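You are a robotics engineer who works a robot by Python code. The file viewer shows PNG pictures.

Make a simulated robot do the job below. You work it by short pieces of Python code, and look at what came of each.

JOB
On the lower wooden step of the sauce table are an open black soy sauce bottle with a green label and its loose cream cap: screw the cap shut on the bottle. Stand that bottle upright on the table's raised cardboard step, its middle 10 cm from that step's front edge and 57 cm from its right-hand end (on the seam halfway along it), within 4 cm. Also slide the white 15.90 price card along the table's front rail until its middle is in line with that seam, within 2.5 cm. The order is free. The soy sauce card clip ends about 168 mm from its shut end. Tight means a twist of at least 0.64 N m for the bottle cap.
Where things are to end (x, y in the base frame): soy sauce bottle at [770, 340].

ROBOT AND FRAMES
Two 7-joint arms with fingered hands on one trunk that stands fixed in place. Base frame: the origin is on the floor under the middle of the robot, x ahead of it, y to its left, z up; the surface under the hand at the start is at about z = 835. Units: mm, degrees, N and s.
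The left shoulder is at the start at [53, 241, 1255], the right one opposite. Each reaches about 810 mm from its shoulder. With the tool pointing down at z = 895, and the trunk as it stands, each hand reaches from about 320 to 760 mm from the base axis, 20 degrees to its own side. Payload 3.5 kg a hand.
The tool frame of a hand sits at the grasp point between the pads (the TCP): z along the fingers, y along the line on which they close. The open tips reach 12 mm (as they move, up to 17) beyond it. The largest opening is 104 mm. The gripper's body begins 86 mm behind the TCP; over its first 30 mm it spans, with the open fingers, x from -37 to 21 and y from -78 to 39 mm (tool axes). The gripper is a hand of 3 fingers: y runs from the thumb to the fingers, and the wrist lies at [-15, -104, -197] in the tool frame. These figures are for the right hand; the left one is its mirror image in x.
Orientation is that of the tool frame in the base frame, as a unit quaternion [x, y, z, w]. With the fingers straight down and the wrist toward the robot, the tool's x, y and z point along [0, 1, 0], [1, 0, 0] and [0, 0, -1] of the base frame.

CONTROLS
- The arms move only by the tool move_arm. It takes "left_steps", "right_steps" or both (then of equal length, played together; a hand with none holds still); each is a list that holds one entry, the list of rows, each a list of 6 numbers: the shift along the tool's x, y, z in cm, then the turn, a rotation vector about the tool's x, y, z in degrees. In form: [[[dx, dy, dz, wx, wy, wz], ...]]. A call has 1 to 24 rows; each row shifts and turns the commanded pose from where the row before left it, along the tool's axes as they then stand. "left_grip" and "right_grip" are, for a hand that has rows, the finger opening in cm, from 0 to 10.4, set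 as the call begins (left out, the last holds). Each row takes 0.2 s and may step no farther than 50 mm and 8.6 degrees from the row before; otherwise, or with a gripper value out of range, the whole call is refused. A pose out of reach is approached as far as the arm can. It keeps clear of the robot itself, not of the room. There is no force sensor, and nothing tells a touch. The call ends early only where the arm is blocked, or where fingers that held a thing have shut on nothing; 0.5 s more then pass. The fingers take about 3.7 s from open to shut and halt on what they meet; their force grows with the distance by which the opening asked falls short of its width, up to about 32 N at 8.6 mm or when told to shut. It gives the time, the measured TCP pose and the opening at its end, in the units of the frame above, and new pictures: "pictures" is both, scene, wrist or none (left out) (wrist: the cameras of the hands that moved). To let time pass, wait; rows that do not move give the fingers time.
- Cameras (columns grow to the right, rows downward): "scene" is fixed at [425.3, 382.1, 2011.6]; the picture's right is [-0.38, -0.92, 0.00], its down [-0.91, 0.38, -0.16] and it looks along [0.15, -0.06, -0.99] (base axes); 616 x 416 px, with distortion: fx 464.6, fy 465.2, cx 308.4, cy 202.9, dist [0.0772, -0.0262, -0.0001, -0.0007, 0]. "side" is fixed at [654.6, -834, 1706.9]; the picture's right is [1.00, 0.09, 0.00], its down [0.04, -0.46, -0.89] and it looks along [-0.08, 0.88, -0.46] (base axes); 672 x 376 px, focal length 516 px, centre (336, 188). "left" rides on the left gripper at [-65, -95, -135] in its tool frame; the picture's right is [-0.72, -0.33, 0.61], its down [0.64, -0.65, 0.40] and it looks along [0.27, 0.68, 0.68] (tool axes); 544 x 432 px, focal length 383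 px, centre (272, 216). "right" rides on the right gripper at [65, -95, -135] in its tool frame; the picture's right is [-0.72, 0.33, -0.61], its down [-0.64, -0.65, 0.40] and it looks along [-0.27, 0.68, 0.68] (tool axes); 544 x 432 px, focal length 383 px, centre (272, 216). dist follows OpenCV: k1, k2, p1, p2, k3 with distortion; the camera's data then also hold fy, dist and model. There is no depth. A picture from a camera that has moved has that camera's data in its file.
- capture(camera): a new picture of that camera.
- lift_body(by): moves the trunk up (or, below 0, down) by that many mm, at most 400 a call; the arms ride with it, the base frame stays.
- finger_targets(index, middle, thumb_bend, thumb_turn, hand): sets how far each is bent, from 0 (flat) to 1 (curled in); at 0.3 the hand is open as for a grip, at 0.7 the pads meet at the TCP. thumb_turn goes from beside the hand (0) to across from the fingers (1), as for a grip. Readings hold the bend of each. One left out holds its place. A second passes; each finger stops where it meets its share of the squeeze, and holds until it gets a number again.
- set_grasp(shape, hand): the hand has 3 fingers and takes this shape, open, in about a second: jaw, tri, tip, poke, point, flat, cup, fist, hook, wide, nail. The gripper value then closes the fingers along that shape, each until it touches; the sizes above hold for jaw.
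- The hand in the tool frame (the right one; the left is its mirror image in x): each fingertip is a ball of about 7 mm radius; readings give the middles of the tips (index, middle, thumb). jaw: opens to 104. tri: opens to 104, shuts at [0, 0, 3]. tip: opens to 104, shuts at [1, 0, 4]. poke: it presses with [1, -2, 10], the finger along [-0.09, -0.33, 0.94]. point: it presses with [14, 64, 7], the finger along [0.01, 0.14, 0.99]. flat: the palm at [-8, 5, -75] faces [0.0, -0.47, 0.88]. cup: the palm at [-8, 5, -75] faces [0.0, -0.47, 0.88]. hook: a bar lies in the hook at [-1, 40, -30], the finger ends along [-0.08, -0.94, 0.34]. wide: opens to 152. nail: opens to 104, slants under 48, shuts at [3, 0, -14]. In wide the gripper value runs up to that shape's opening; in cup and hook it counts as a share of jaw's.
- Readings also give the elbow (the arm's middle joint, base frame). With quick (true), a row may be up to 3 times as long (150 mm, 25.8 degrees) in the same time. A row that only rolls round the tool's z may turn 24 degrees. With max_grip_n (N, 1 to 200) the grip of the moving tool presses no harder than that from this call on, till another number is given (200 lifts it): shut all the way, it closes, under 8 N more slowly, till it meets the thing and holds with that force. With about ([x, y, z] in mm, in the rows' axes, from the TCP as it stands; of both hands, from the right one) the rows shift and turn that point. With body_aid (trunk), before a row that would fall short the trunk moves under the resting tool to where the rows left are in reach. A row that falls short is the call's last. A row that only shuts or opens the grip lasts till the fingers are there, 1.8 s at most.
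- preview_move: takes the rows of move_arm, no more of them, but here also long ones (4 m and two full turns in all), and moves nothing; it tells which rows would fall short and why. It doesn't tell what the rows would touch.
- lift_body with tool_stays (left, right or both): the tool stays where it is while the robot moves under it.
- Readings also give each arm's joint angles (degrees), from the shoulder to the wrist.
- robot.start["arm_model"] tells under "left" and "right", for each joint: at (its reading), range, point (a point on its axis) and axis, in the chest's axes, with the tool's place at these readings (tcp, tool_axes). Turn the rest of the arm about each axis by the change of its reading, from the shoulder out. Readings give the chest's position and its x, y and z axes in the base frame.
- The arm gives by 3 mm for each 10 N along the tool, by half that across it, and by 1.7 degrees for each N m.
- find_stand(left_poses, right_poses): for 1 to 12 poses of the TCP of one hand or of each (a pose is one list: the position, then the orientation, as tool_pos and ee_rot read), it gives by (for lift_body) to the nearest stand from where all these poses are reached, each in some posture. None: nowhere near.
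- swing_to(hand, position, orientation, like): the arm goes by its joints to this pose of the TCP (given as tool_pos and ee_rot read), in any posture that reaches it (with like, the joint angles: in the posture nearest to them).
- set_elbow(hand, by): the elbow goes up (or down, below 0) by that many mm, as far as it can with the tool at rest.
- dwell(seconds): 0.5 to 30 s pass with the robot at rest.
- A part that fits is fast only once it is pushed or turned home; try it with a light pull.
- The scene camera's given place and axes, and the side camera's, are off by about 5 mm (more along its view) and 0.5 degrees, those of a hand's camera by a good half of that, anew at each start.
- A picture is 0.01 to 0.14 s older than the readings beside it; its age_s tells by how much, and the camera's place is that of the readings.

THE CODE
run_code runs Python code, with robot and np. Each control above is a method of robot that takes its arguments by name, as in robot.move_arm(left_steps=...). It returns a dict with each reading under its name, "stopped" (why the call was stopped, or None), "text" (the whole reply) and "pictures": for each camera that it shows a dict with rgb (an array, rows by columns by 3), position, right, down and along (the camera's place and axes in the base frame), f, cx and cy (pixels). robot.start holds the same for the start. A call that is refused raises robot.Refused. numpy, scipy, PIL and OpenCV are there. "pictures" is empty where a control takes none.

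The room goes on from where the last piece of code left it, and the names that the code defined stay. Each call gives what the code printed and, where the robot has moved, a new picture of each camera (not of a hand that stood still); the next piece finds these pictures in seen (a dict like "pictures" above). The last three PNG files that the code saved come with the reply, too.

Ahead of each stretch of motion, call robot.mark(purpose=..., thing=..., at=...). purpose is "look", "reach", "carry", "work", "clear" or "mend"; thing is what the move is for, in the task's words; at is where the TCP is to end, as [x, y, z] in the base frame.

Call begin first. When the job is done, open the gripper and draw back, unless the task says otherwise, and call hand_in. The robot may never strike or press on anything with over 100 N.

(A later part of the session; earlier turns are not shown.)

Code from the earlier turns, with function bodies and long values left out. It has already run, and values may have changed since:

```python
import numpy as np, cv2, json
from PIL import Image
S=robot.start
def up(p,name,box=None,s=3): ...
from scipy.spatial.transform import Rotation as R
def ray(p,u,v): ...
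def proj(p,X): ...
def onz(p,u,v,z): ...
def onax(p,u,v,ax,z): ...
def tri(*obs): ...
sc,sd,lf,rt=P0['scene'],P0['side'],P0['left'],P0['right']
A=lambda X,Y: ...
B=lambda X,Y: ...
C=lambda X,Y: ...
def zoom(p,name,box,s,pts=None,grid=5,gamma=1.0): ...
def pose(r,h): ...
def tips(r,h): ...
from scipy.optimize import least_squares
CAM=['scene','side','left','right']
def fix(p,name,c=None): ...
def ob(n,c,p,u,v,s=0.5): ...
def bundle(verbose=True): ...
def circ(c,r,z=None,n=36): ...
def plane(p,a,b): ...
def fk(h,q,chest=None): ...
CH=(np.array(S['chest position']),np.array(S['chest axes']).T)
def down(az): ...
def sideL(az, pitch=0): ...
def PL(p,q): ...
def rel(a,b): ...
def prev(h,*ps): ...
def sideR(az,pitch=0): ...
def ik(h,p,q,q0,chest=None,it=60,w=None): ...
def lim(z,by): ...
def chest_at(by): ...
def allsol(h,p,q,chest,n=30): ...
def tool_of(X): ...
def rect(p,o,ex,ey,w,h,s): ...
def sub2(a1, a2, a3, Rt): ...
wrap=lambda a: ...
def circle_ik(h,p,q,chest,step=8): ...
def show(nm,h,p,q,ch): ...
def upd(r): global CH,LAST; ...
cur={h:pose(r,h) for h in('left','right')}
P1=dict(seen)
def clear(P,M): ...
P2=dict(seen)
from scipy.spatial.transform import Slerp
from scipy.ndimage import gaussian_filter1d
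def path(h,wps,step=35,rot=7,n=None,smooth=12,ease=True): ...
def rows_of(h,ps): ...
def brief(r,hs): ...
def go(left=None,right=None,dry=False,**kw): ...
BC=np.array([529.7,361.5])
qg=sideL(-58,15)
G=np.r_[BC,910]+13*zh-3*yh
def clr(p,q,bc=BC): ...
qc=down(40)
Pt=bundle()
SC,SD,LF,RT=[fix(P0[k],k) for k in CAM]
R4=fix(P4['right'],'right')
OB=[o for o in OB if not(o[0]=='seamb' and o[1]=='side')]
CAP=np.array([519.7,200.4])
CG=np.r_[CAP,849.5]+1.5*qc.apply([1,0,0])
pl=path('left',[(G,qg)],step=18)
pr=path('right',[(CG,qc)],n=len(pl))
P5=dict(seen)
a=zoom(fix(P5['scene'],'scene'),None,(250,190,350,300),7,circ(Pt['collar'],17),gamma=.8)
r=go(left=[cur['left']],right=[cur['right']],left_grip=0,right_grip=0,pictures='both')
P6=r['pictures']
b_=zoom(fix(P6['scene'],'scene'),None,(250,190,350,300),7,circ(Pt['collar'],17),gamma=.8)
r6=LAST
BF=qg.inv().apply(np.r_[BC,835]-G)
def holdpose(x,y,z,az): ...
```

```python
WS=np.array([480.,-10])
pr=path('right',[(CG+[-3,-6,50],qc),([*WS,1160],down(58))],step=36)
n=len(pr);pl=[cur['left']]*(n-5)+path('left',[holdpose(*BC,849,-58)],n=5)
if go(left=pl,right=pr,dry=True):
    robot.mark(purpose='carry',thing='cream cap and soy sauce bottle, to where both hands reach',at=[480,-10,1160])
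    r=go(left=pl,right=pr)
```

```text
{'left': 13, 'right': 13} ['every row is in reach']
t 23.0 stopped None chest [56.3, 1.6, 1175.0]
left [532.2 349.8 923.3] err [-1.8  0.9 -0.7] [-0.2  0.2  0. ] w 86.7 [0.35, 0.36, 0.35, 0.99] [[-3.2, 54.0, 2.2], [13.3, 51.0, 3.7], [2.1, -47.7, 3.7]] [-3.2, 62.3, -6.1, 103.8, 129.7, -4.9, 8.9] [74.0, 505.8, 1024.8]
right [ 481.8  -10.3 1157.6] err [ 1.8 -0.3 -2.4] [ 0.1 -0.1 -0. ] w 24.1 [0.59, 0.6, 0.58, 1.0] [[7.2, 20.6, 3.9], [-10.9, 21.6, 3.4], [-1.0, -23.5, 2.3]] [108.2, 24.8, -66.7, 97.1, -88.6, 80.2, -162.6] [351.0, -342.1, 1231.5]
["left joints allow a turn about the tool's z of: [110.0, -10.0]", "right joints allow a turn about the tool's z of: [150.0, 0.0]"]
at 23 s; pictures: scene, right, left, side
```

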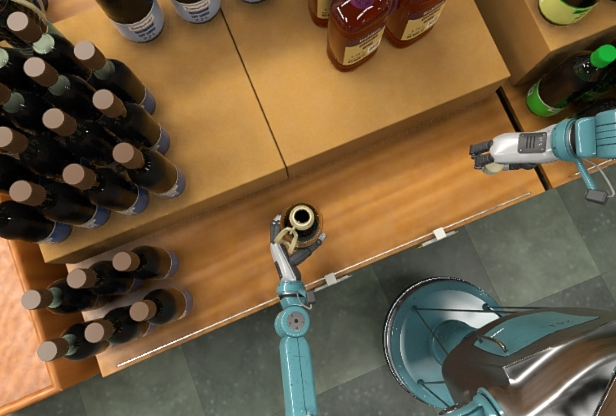

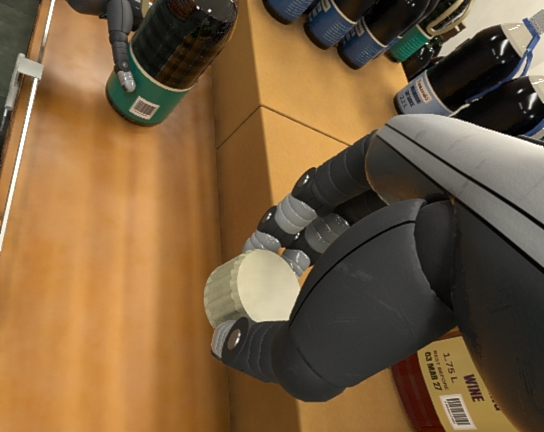

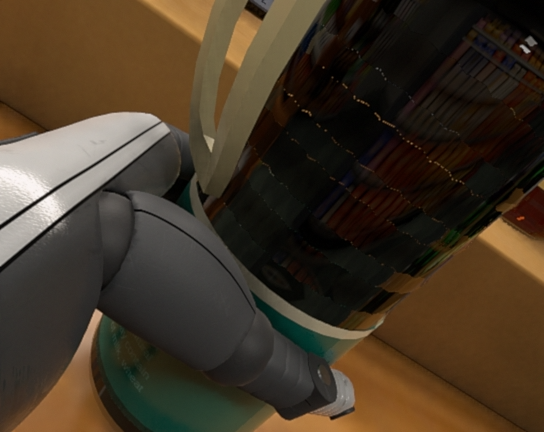

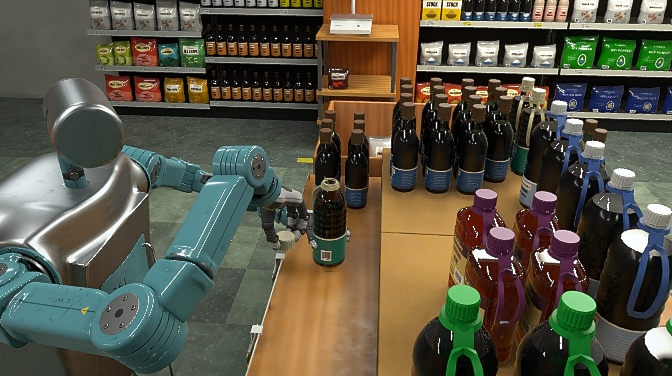

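```python
P7=dict(seen);r7=LAST
F0=np.r_[BC,835]
MODEL=np.r_[circ([0,0,254.4],17,n=24),circ([0,0,243],24.5,n=24),circ([0,0,103],45.5),circ([0,0,19],45.5)]
def oncyl(p,u,v,rad=45.5):
    o,d=ray(p,u,v);o=o-F0;a=d[:2]@d[:2];b=o[:2]@d[:2];cc=o[:2]@o[:2]-rad**2;return o+d*(-b-np.sqrt(b*b-a*cc))/a
BAR=np.array([oncyl(R4,40+u/3.5,v/3.5) for u,v in[(421,263),(592,306),(494,430),(331,404)]]);print(BAR)
def over(Pp,foot,tilt,boxes,name='a.png',sz=640):
    X=np.array(foot)+R.from_rotvec(np.radians(tilt)).apply(np.r_[MODEL,BAR]);ims=[]
    for k,bx in boxes: ims.append(cv2.resize(zoom(fix(Pp[k],k),None,bx,sz/(bx[2]-bx[0]),X,gamma=.75),(sz,sz)))
    Image.fromarray(np.vstack([np.hstack(ims[:2]),np.hstack(ims[2:])]) if len(ims)==4 else np.hstack(ims)).save(name)
over(P7,F0+[0,0,10],[0,0,0],[('scene',(270,190,334,254)),('side',(280,170,380,270)),('right',(90,0,250,160)),('left',(80,112,400,432))])
```

```text
[[-18.3 -41.6  66.1]
 [  9.9 -44.4  66.7]
 [ 10.2 -44.3  32.5]
 [-18.3 -41.7  31.6]]
at 23 s; pictures: a.png
```

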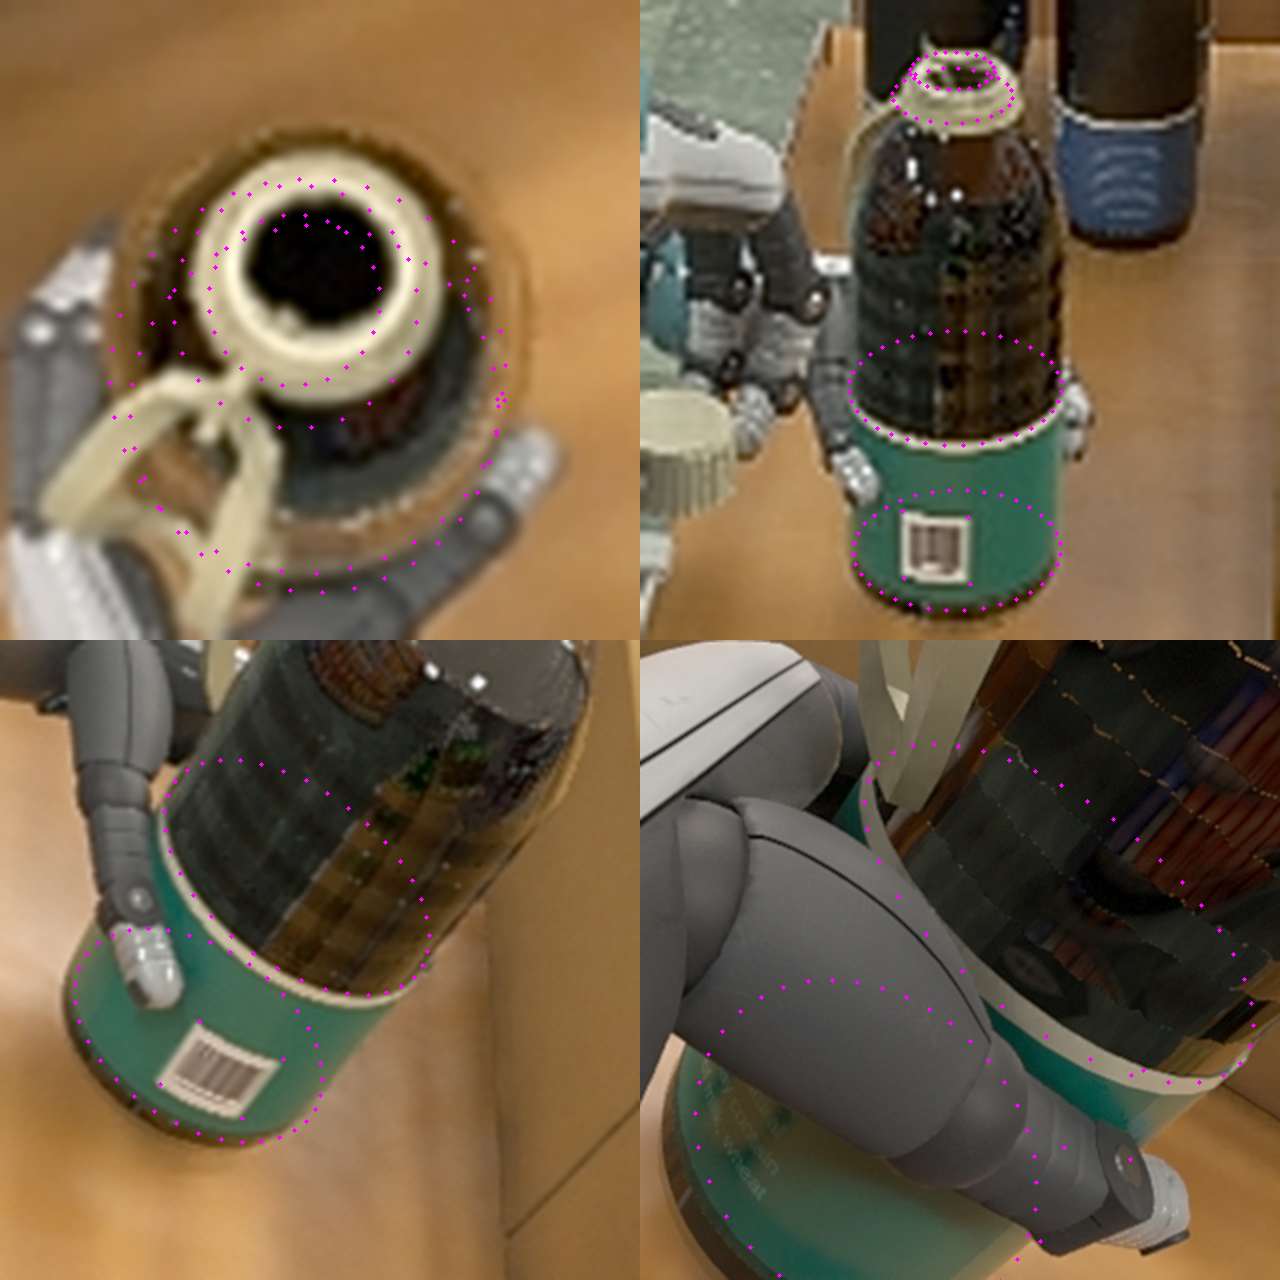

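```python
qh=sideL(-60,12.8)
GP=qg.inv().apply(np.r_[BC,913]-G)   # grasped point of the bottle's axis, tool frame
tgt=np.r_[WS+[1.5,-.7],913+12]-qh.apply(GP)
def sine(h,p,q,n):
    p0,q0=cur[h];sl=Slerp([0,1],R.concatenate([q0,q]));u=(1-np.cos(np.pi*np.arange(1,n+1)/n))/2
    return [(p0+(np.array(p,float)-p0)*t,sl(min(t,1))) for t in u]
pl=sine('left',tgt,qh,18)
if go(left=pl,dry=True):
    robot.mark(purpose='carry',thing='soy sauce bottle, to where both hands reach',at=[float(v) for v in tgt-[0,0,12]])
    r=go(left=pl)
    P8={k:robot.capture(camera=k)['pictures'][k] for k in CAM};r8=r
    up(P8['right'],'a.png',None,2)
```

```text
{'left': 18} ['every row is in reach']
t 27.0 stopped None chest [56.6, -0.5, 1175.6]
left [485.  -22.3 922.5] err [-0.5  1.2 -0. ] [-0.1 -0.1 -0.4] w 87.5 [0.36, 0.36, 0.35, 1.0] [[-4.1, 53.0, 2.5], [12.0, 50.7, 5.1], [2.1, -47.7, 3.7]] [29.0, 25.8, -62.8, 118.8, 144.8, 51.9, -33.4] [186.0, 347.0, 911.7]
["left joints allow a turn about the tool's z of: [250.0, -20.0]"]
at 27 s; pictures: scene, left, side, a.png
```

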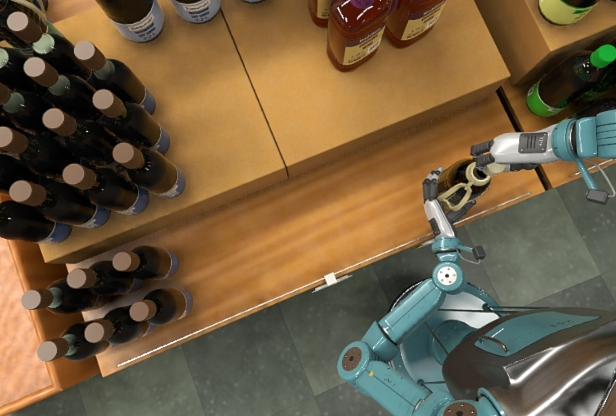

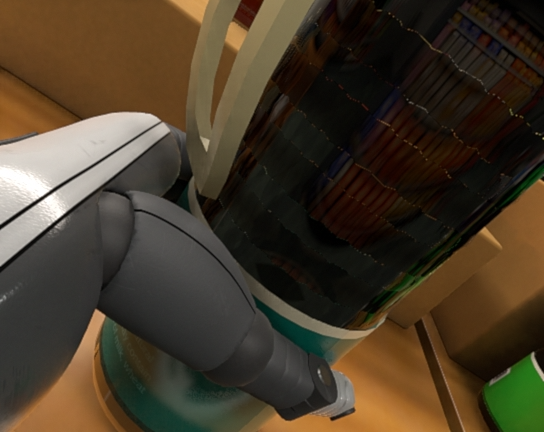

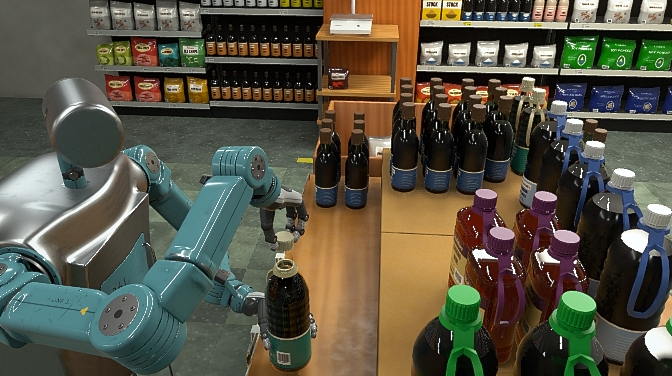

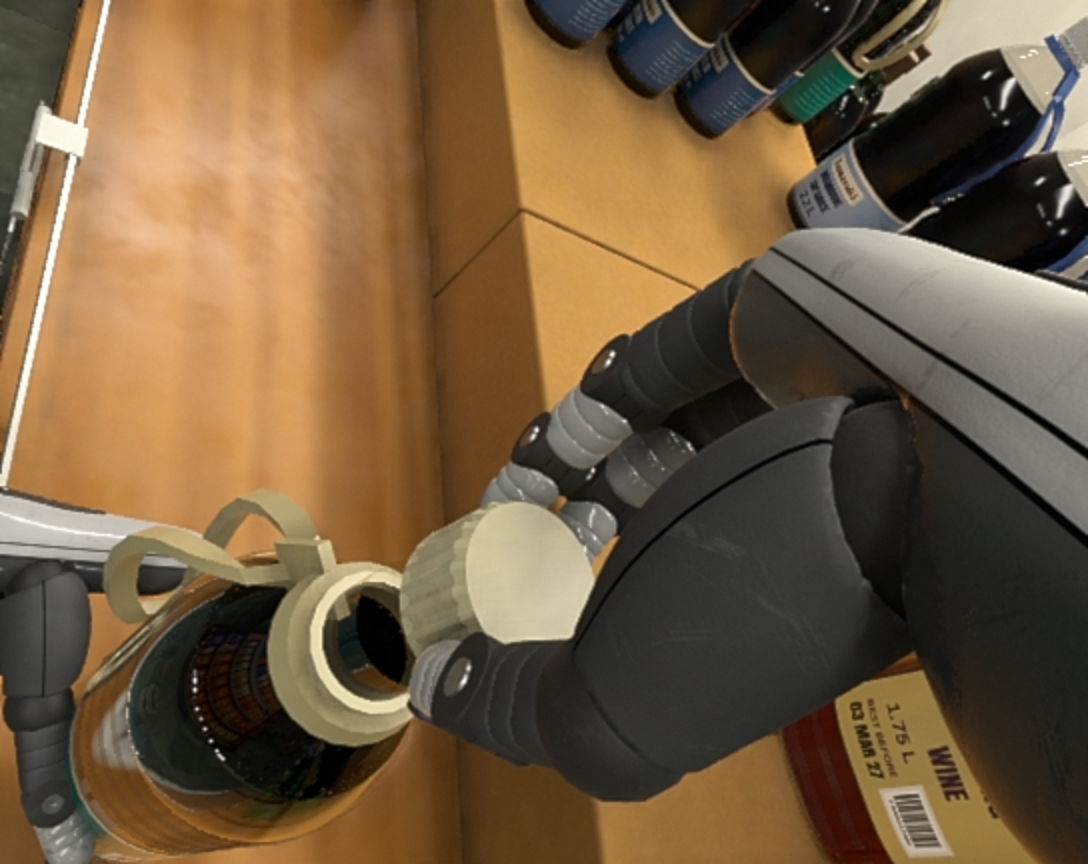

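```python
BX=[('scene',(420,130,510,220)),('side',(215,226,365,376)),('right',(20,222,230,432)),('left',(80,112,400,432))]
over(P8,[480,-10,845],[0,0,-2],BX)
```

```text
at 27 s; pictures: a.png
```

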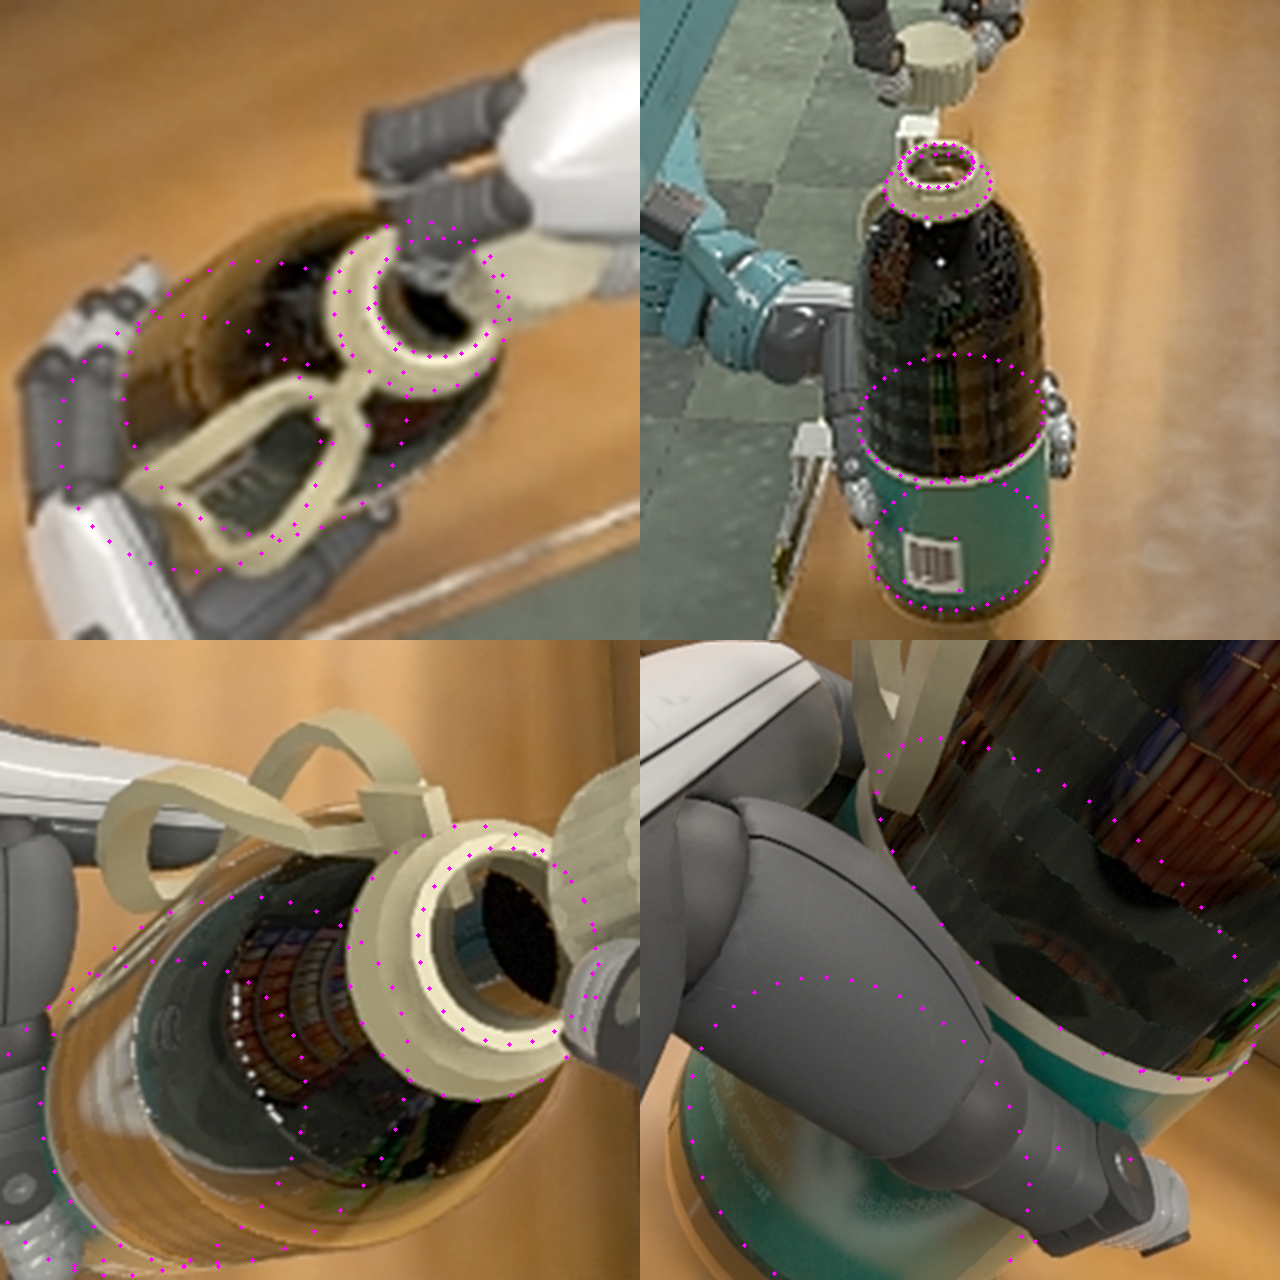

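```python
qh=sideL(-60,14)
tgt=np.r_[WS+[1.3,-.6],913-0.7]-qh.apply(GP)
r=go(left=sine('left',tgt,qh,4))
def snap(): return {k:robot.capture(camera=k)['pictures'][k] for k in CAM}
P9=snap();r9=r;brief(r,['right'])
over(P9,[480,-10,835],[0,0,-2],BX)
zoom(P9['right'],'b.png',(110,235,320,400),6.5)
```

```text
t 28.1 stopped None chest [55.6, 0.0, 1177.3]
left [484.  -22.7 913. ] err [-1.2  0.7  3.5] [-0.1 -0.  -0.4] w 87.5 [0.36, 0.36, 0.35, 0.99] [[-4.1, 53.0, 2.5], [12.0, 50.7, 5.1], [0.7, -48.2, 4.1]] [28.7, 25.9, -63.1, 117.7, 144.6, 51.6, -33.4] [181.5, 351.0, 911.0]
["left joints allow a turn about the tool's z of: [250.0, -20.0]"]
t 28.1 stopped None chest [55.6, 0.0, 1177.3]
right [ 480.7  -11.6 1159. ] err [ 0.7 -1.6 -1. ] [ 0.1 -0.1 -0. ] w 23.8 [0.61, 0.61, 0.56, 1.0] [[7.4, 18.5, 4.5], [-9.7, 18.9, 3.2], [1.1, -24.4, 3.7]] [108.1, 24.9, -66.7, 97.1, -88.7, 80.1, -162.7] [354.4, -344.5, 1229.3]
["left joints allow a turn about the tool's z of: [250.0, -20.0]"]
at 28 s; pictures: scene, left, side, a.png, b.png
```

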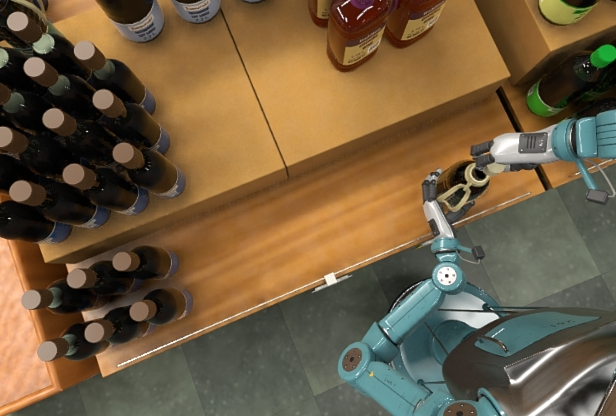

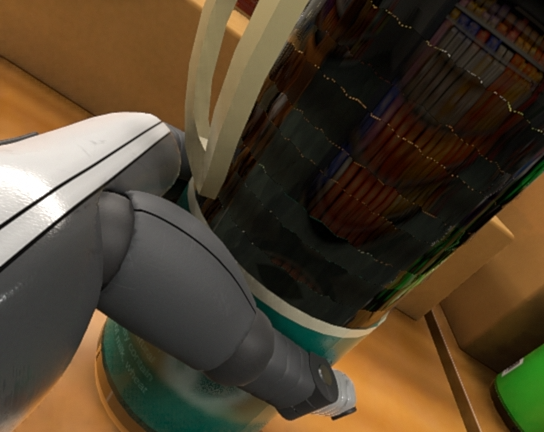

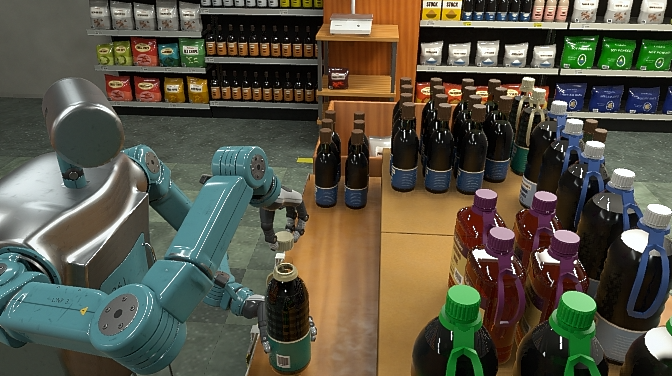

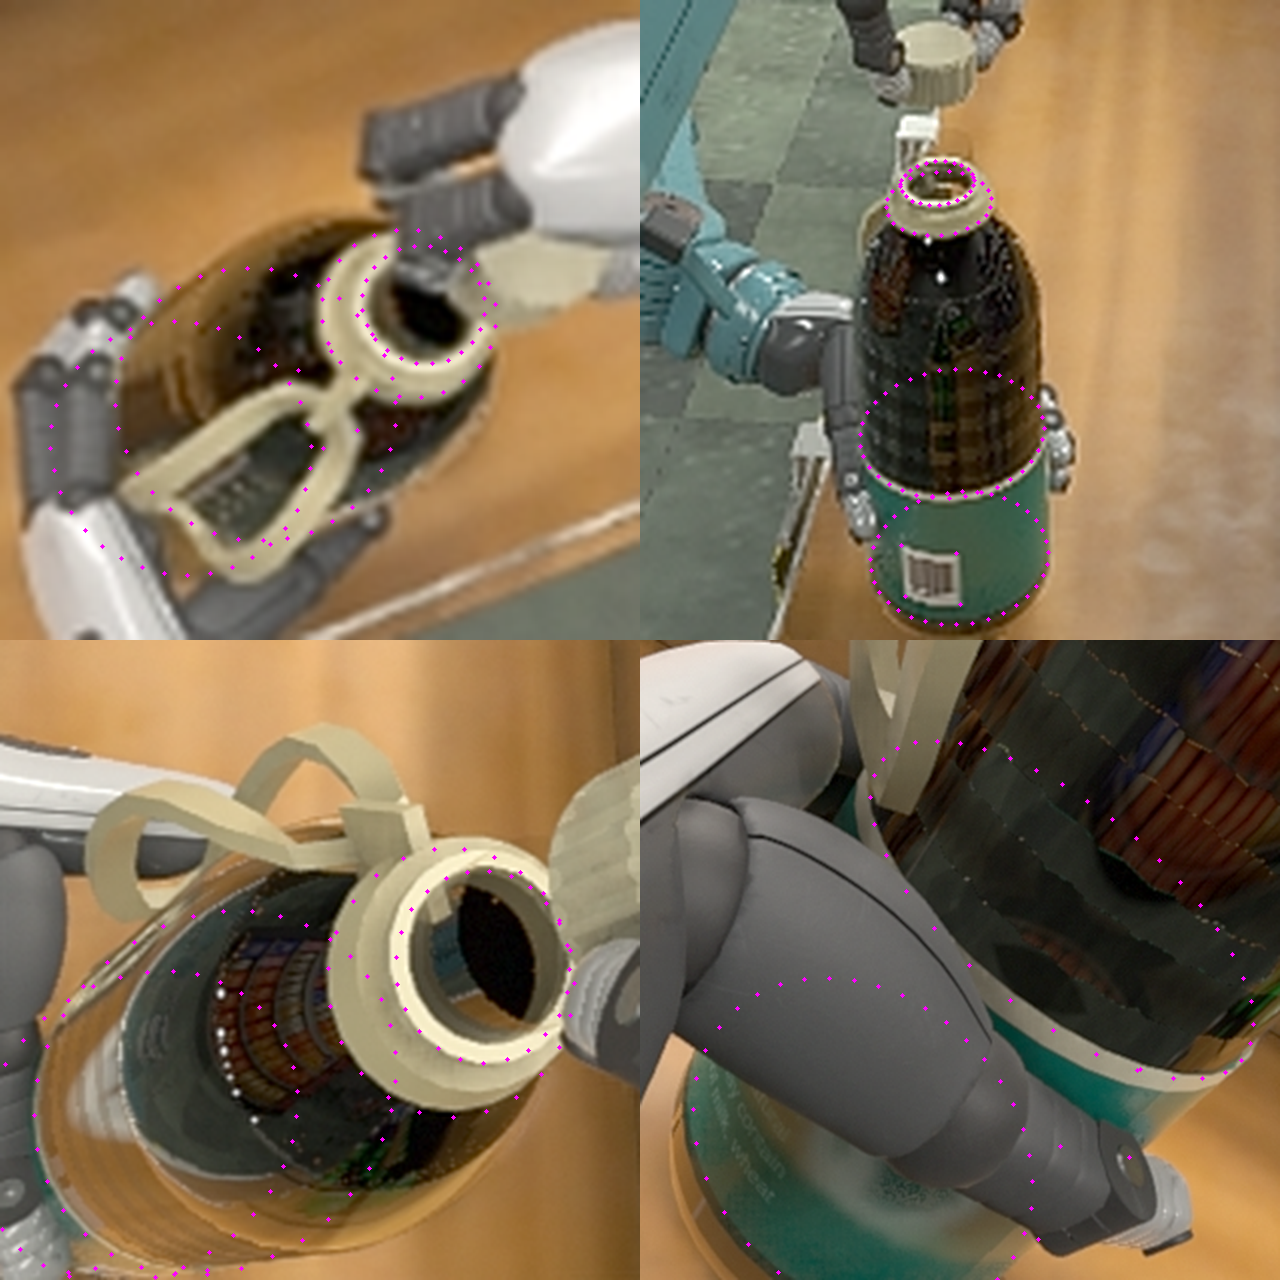

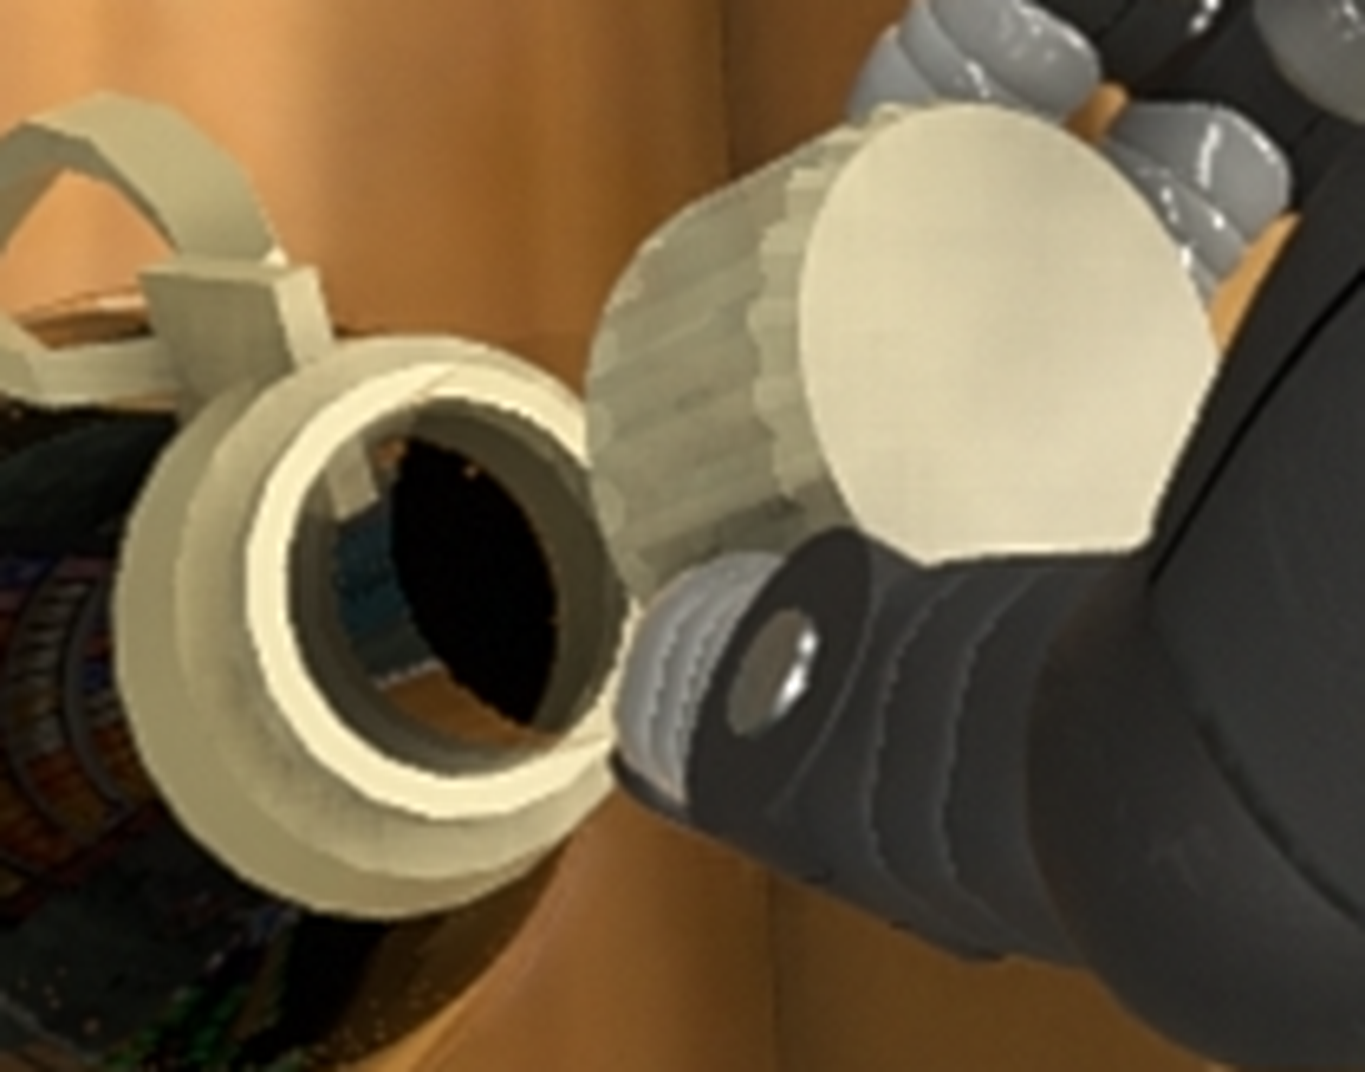

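```python
from scipy.ndimage import map_coordinates
def fitcirc(p,c0,r0,w=2.0,sign=-1,minc=8,fixr=False,n=120):
    g=p['rgb'].astype(float).mean(2);c0=np.array(c0,float)
    for it in range(3):
        t=np.linspace(0,2*np.pi,n,endpoint=False);rs=np.linspace(r0-w,r0+w,41);E=[]
        for a in t:
            X=c0+np.c_[rs*np.cos(a),rs*np.sin(a),0*rs];uv=proj(p,X)-.5
            v=map_coordinates(g,[uv[:,1],uv[:,0]],order=3);d=sign*np.gradient(gaussian_filter1d(v,1.5));i=np.argmax(d)
            if 3<i<37 and sign*(v[min(i+8,40)]-v[max(i-8,0)])>minc and max(v[max(i-8,0)],v[min(i+8,40)])>150: E.append(X[i])
        E=np.array(E)
        s=least_squares(lambda x:np.hypot(E[:,0]-x[0],E[:,1]-x[1])-(r0 if fixr else x[2]),[c0[0],c0[1],r0],loss='cauchy',f_scale=.15)
        c0[:2]=s.x[:2];r0=r0 if fixr else s.x[2]
    return c0,round(r0,2),int((np.abs(s.fun)<.3).sum())
R9=fix(P9['right'],'right');S9=fix(P9['side'],'side')
print('cap on table',fitcirc(R4,[519.7,200.4,857],17.4),fitcirc(fix(P5['right'],'right'),[519.7,200.4,857],17.4),fitcirc(fix(P2['left'],'left'),[519.7,200.4,857],17.4))
print('collar before',fitcirc(fix(P1['left'],'left'),[529.5,361.5,1089.5],18.5),fitcirc(LF,[529.5,361.5,1089.5],18.5))
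for z in(1166,1168,1170):
    print('cap',fitcirc(R9,onz(R9,110+1015/6.5,235+350/6.5,z),17.4))
for z in(1087.5,1089.5,1091.5):
    print('collar',fitcirc(R9,onz(R9,110+455/6.5,235+585/6.5,z),18.3),fitcirc(R9,onz(R9,110+455/6.5,235+585/6.5,z),15,sign=1))
zoom(S9,'a.png',(262,222,312,284),20,np.r_[circ([480,-10,1089.5],18.3),circ([480,-13,1168],17.4)],gamma=.9)
```

```text
cap on table (array([519.9, 200.6, 857. ]), np.float64(17.53), 104) (array([518.8, 200.7, 857. ]), np.float64(17.44), 79) (array([519.2, 200.1, 857. ]), np.float64(17.6), 115)
collar before (array([ 530. ,  361.5, 1089.5]), np.float64(19.21), 85) (array([ 530.2,  362.3, 1089.5]), np.float64(19.35), 74)
cap (array([ 482.5,   -9.8, 1166. ]), np.float64(17.3), 57)
cap (array([ 480.8,  -10.5, 1168. ]), np.float64(17.04), 58)
cap (array([ 479.2,  -11.2, 1170. ]), np.float64(16.74), 58)
collar (array([ 481.9,   -7.7, 1087.5]), np.float64(19.2), 75) (array([ 482. ,   -7.6, 1087.5]), np.float64(16.0), 105)
collar (array([ 480.9,   -8.1, 1089.5]), np.float64(19.02), 76) (array([ 481. ,   -8.1, 1089.5]), np.float64(15.84), 105)
collar (array([ 480. ,   -8.6, 1091.5]), np.float64(18.82), 76) (array([ 480. ,   -8.5, 1091.5]), np.float64(15.68), 104)
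at 28 s; pictures: a.png
```

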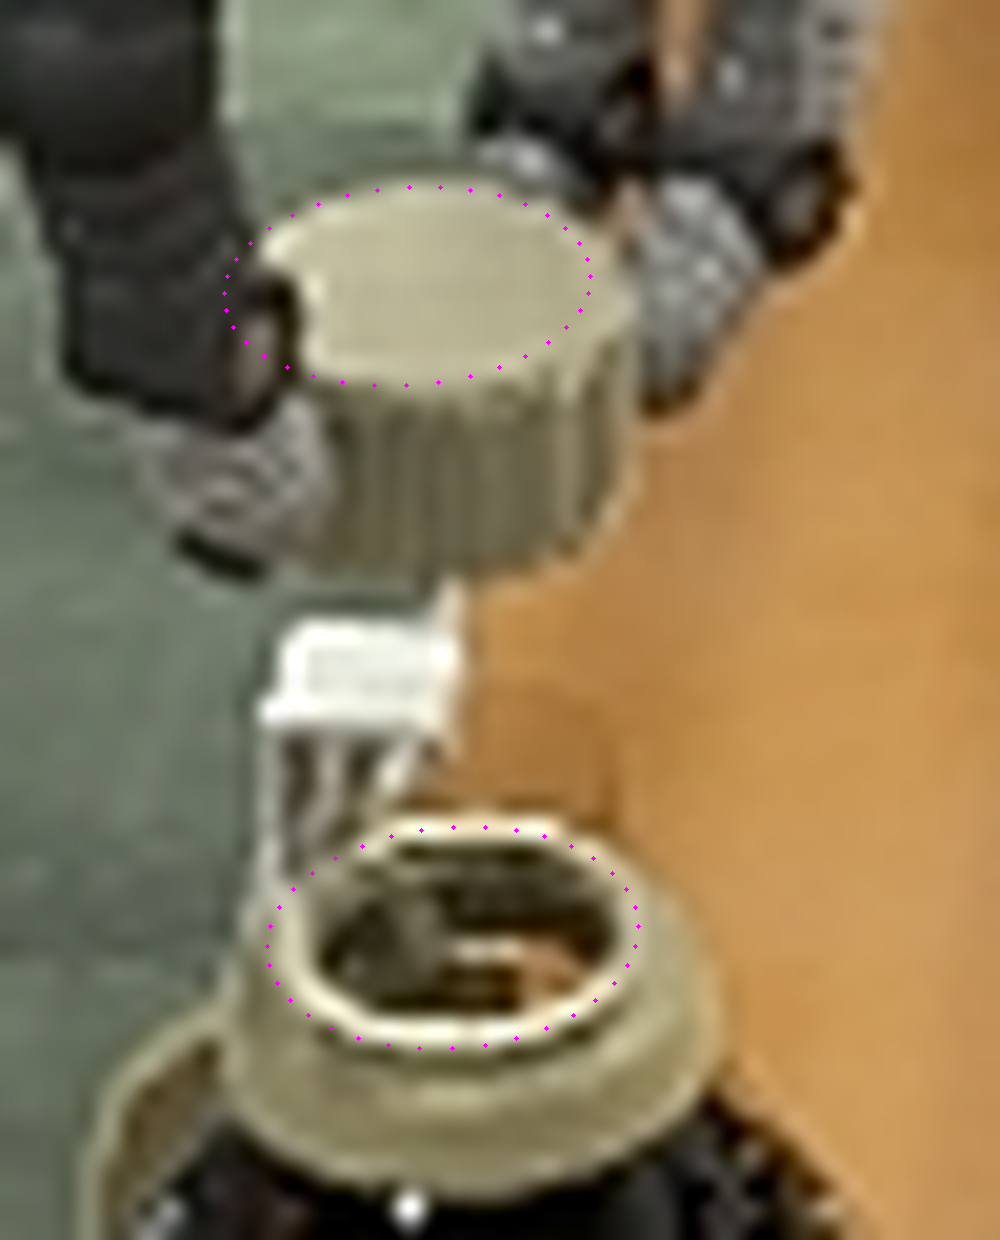

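```python
pp=P9['right'];Mc=np.c_[pp['right'],pp['down'],pp['along']]
pS,qS=pose(S,'right');Mc0=np.c_[rt['right'],rt['down'],rt['along']];CT=qS.inv().as_matrix()@Mc0;ct=qS.inv().apply(rt['position']-pS)
def tool_from_pic(pp):
    q=R.from_matrix(np.c_[pp['right'],pp['down'],pp['along']]@CT.T);return pp['position']-q.apply(ct),q
pt,qt=tool_from_pic(pp);CAPT=qt.inv().apply(np.array([482.8,-9.7,1165.6])-pt);print(pt,CAPT)
p0,q0=cur['right'];sh=np.array([-1.3,1.8,0])
robot.mark(purpose='carry',thing='cream cap, onto the bottle neck',at=[float(v) for v in p0+sh+[0,0,-50]])
ps=[(p0+sh*f+[0,0,-d],q0) for f,d in[(.5,7),(.9,17),(1,26),(1,32),(1,37),(1,42),(1,46),(1,49),(1,50)]]
r=go(right=ps);P10=snap();r10=r
zoom(fix(P10['side'],'side'),'a.png',(262,232,312,294),16,np.r_[circ([481.3,-8,1089],18.3),circ([481.3,-8,1115.6],17.4)],gamma=.9)
zoom(fix(P10['right'],'right'),'b.png',(130,215,340,380),6,np.r_[circ([481.3,-8,1089],19),circ([481.3,-8,1115.6],17.4)])
```

```text
[ 480.9   -9.1 1159. ] [-1.9  0.6 -6.6]
t 30.1 stopped None chest [54.1, -0.3, 1176.2]
right [ 478.6   -8.2 1120.4] err [-0.1  0.  10.4] [ 0.8 -0.6 -0. ] w 25.3 [0.62, 0.63, 0.55, 1.0] [[7.3, 18.0, 3.4], [-10.7, 18.1, 2.4], [-0.3, -25.1, 3.0]] [103.5, 26.8, -68.6, 102.3, -93.1, 76.0, -160.7] [357.0, -351.7, 1205.1]
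["right joints allow a turn about the tool's z of: [160.0, 0.0]"]
at 30 s; pictures: scene, right, side, a.png, b.png
```

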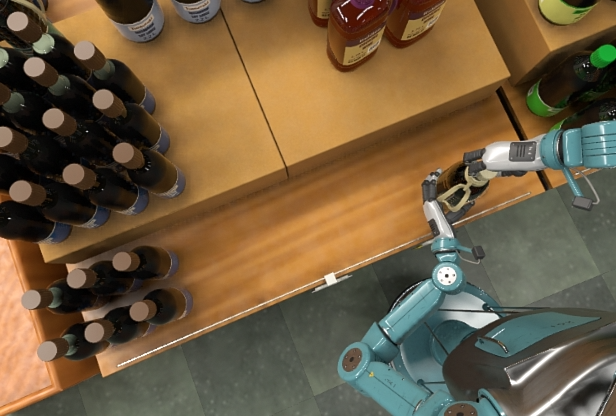

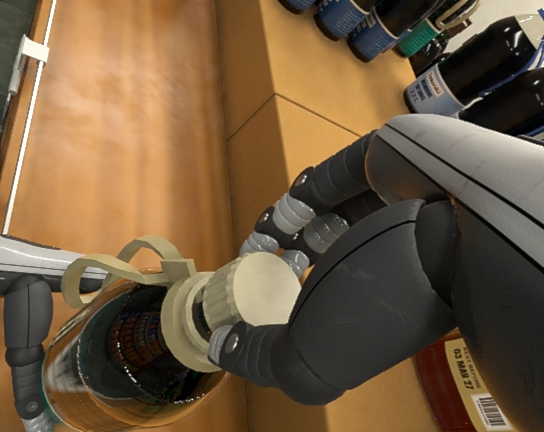

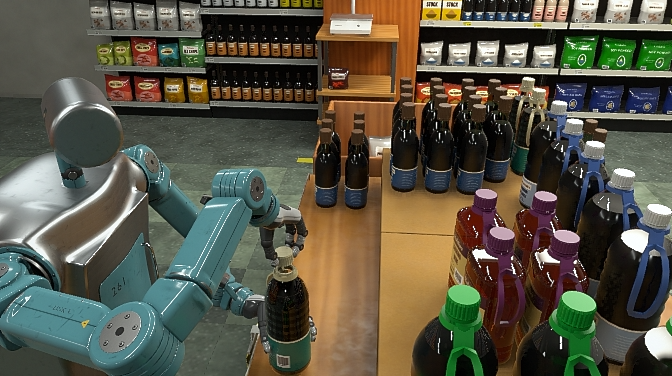

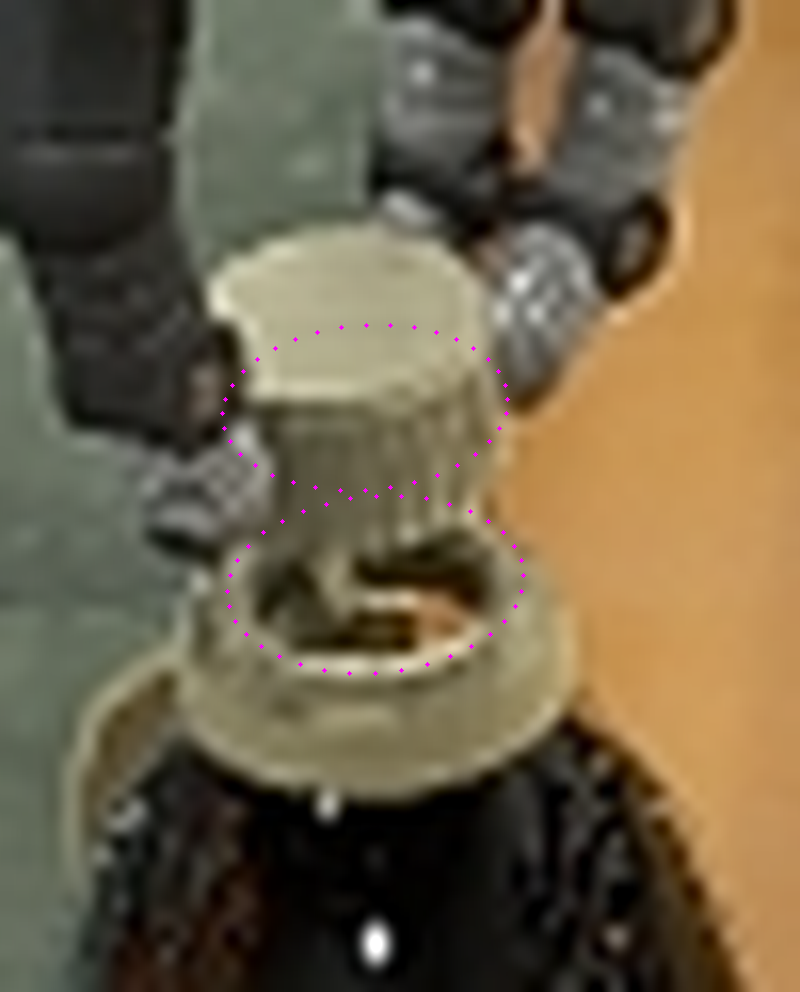

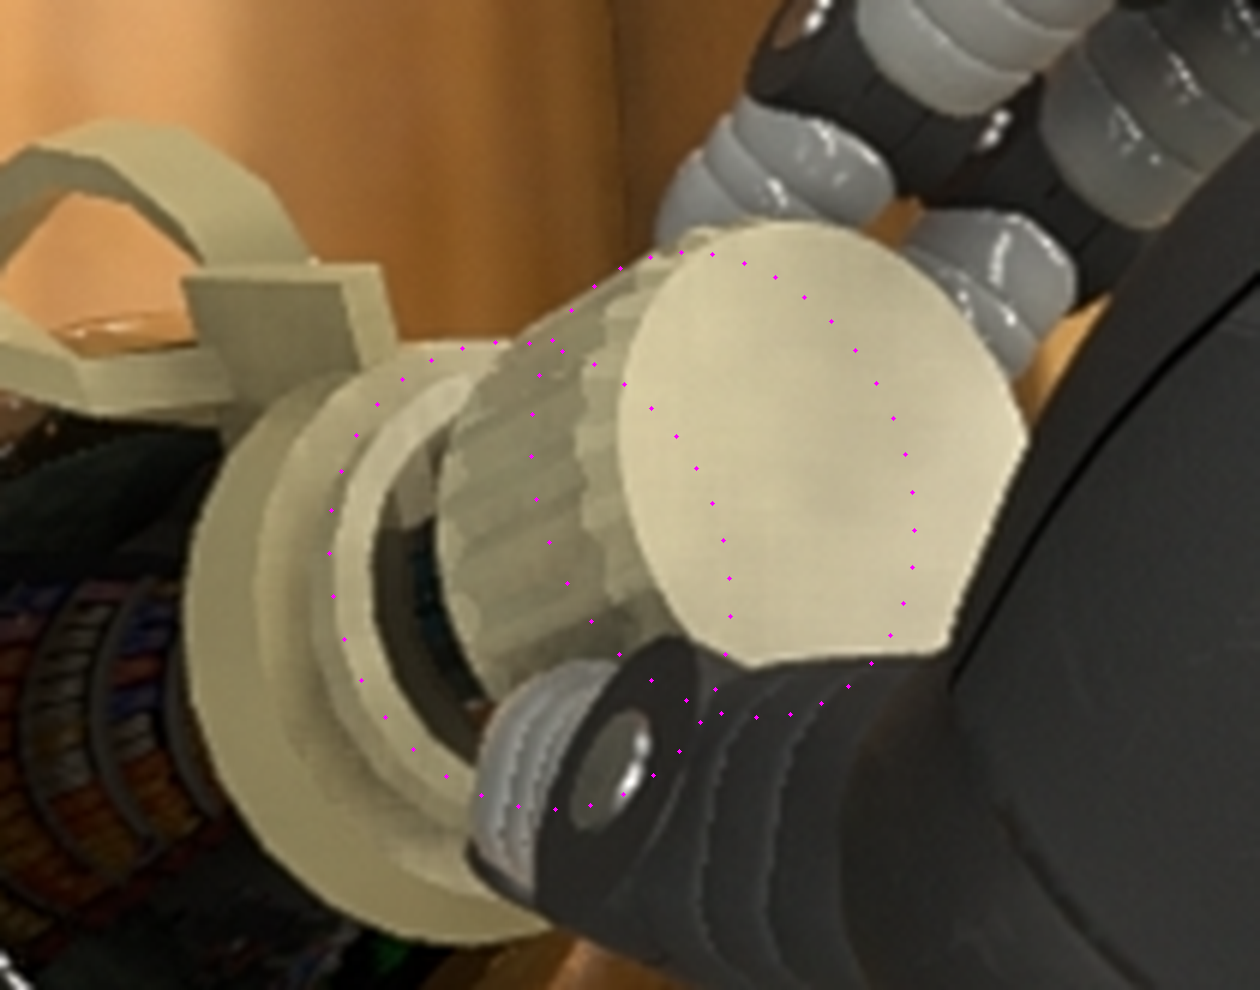

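```python
AX=np.array([479.9,-8.9]);CT2=np.array([-1.5,-0.5,0])
def cappose(az,z):
    q=down(az);return np.r_[AX,z]-q.apply(CT2),q
def stroke(a0,a1,z0,z1,st=8.2):
    n=int(np.ceil(abs(a1-a0)/st));return [cappose(a0+(a1-a0)*i/n,z0+(z1-z0)*i/n) for i in range(1,n+1)]
ps=[cappose(58,1118)]+stroke(58,-100,1118,1116.5)
if go(right=ps,dry=True):
    robot.mark(purpose='work',thing='cream cap, screw it shut',at=[float(v) for v in ps[-1][0]])
    r=go(right=ps);brief(r,['left']);P11=snap();r11=r
    zoom(fix(P11['side'],'side'),'a.png',(262,232,312,294),16,np.r_[circ([481.3,-8,1089],18.3),circ([481.3,-8,1127],17.4)],gamma=.9)
    zoom(fix(P11['right'],'right'),'b.png',(130,215,340,380),6,np.r_[circ([481.3,-8,1089],19),circ([481.3,-8,1127],17.4)])
```

```text
{'right': 21} ['every row is in reach']
t 35.2 stopped None chest [55.5, -0.1, 1177.0]
right [ 481.6   -9.8 1117.1] err [ 0.3 -0.1  0.6] [-0.1 -0.1 -0.1] w 24.8 [0.62, 0.62, 0.55, 1.0] [[9.7, 19.4, 3.4], [-11.1, 19.0, 3.0], [0.5, -24.6, 2.9]] [135.8, -18.8, -125.8, 51.3, -49.8, 115.5, -28.9] [304.7, -121.6, 1324.8]
["right joints allow a turn about the tool's z of: [0.0, -160.0]"]
t 35.2 stopped None chest [55.5, -0.1, 1177.0]
left [484.  -22.6 912.5] err [-1.2  0.8  3. ] [-0.   0.2 -0.3] w 87.5 [0.36, 0.36, 0.35, 0.99] [[-5.3, 53.1, 2.3], [12.0, 50.7, 5.1], [0.7, -48.2, 4.1]] [28.9, 26.0, -63.2, 118.0, 145.1, 51.9, -33.8] [183.4, 348.2, 912.1]
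["right joints allow a turn about the tool's z of: [0.0, -160.0]"]
at 35 s; pictures: scene, right, side, a.png, b.png
```

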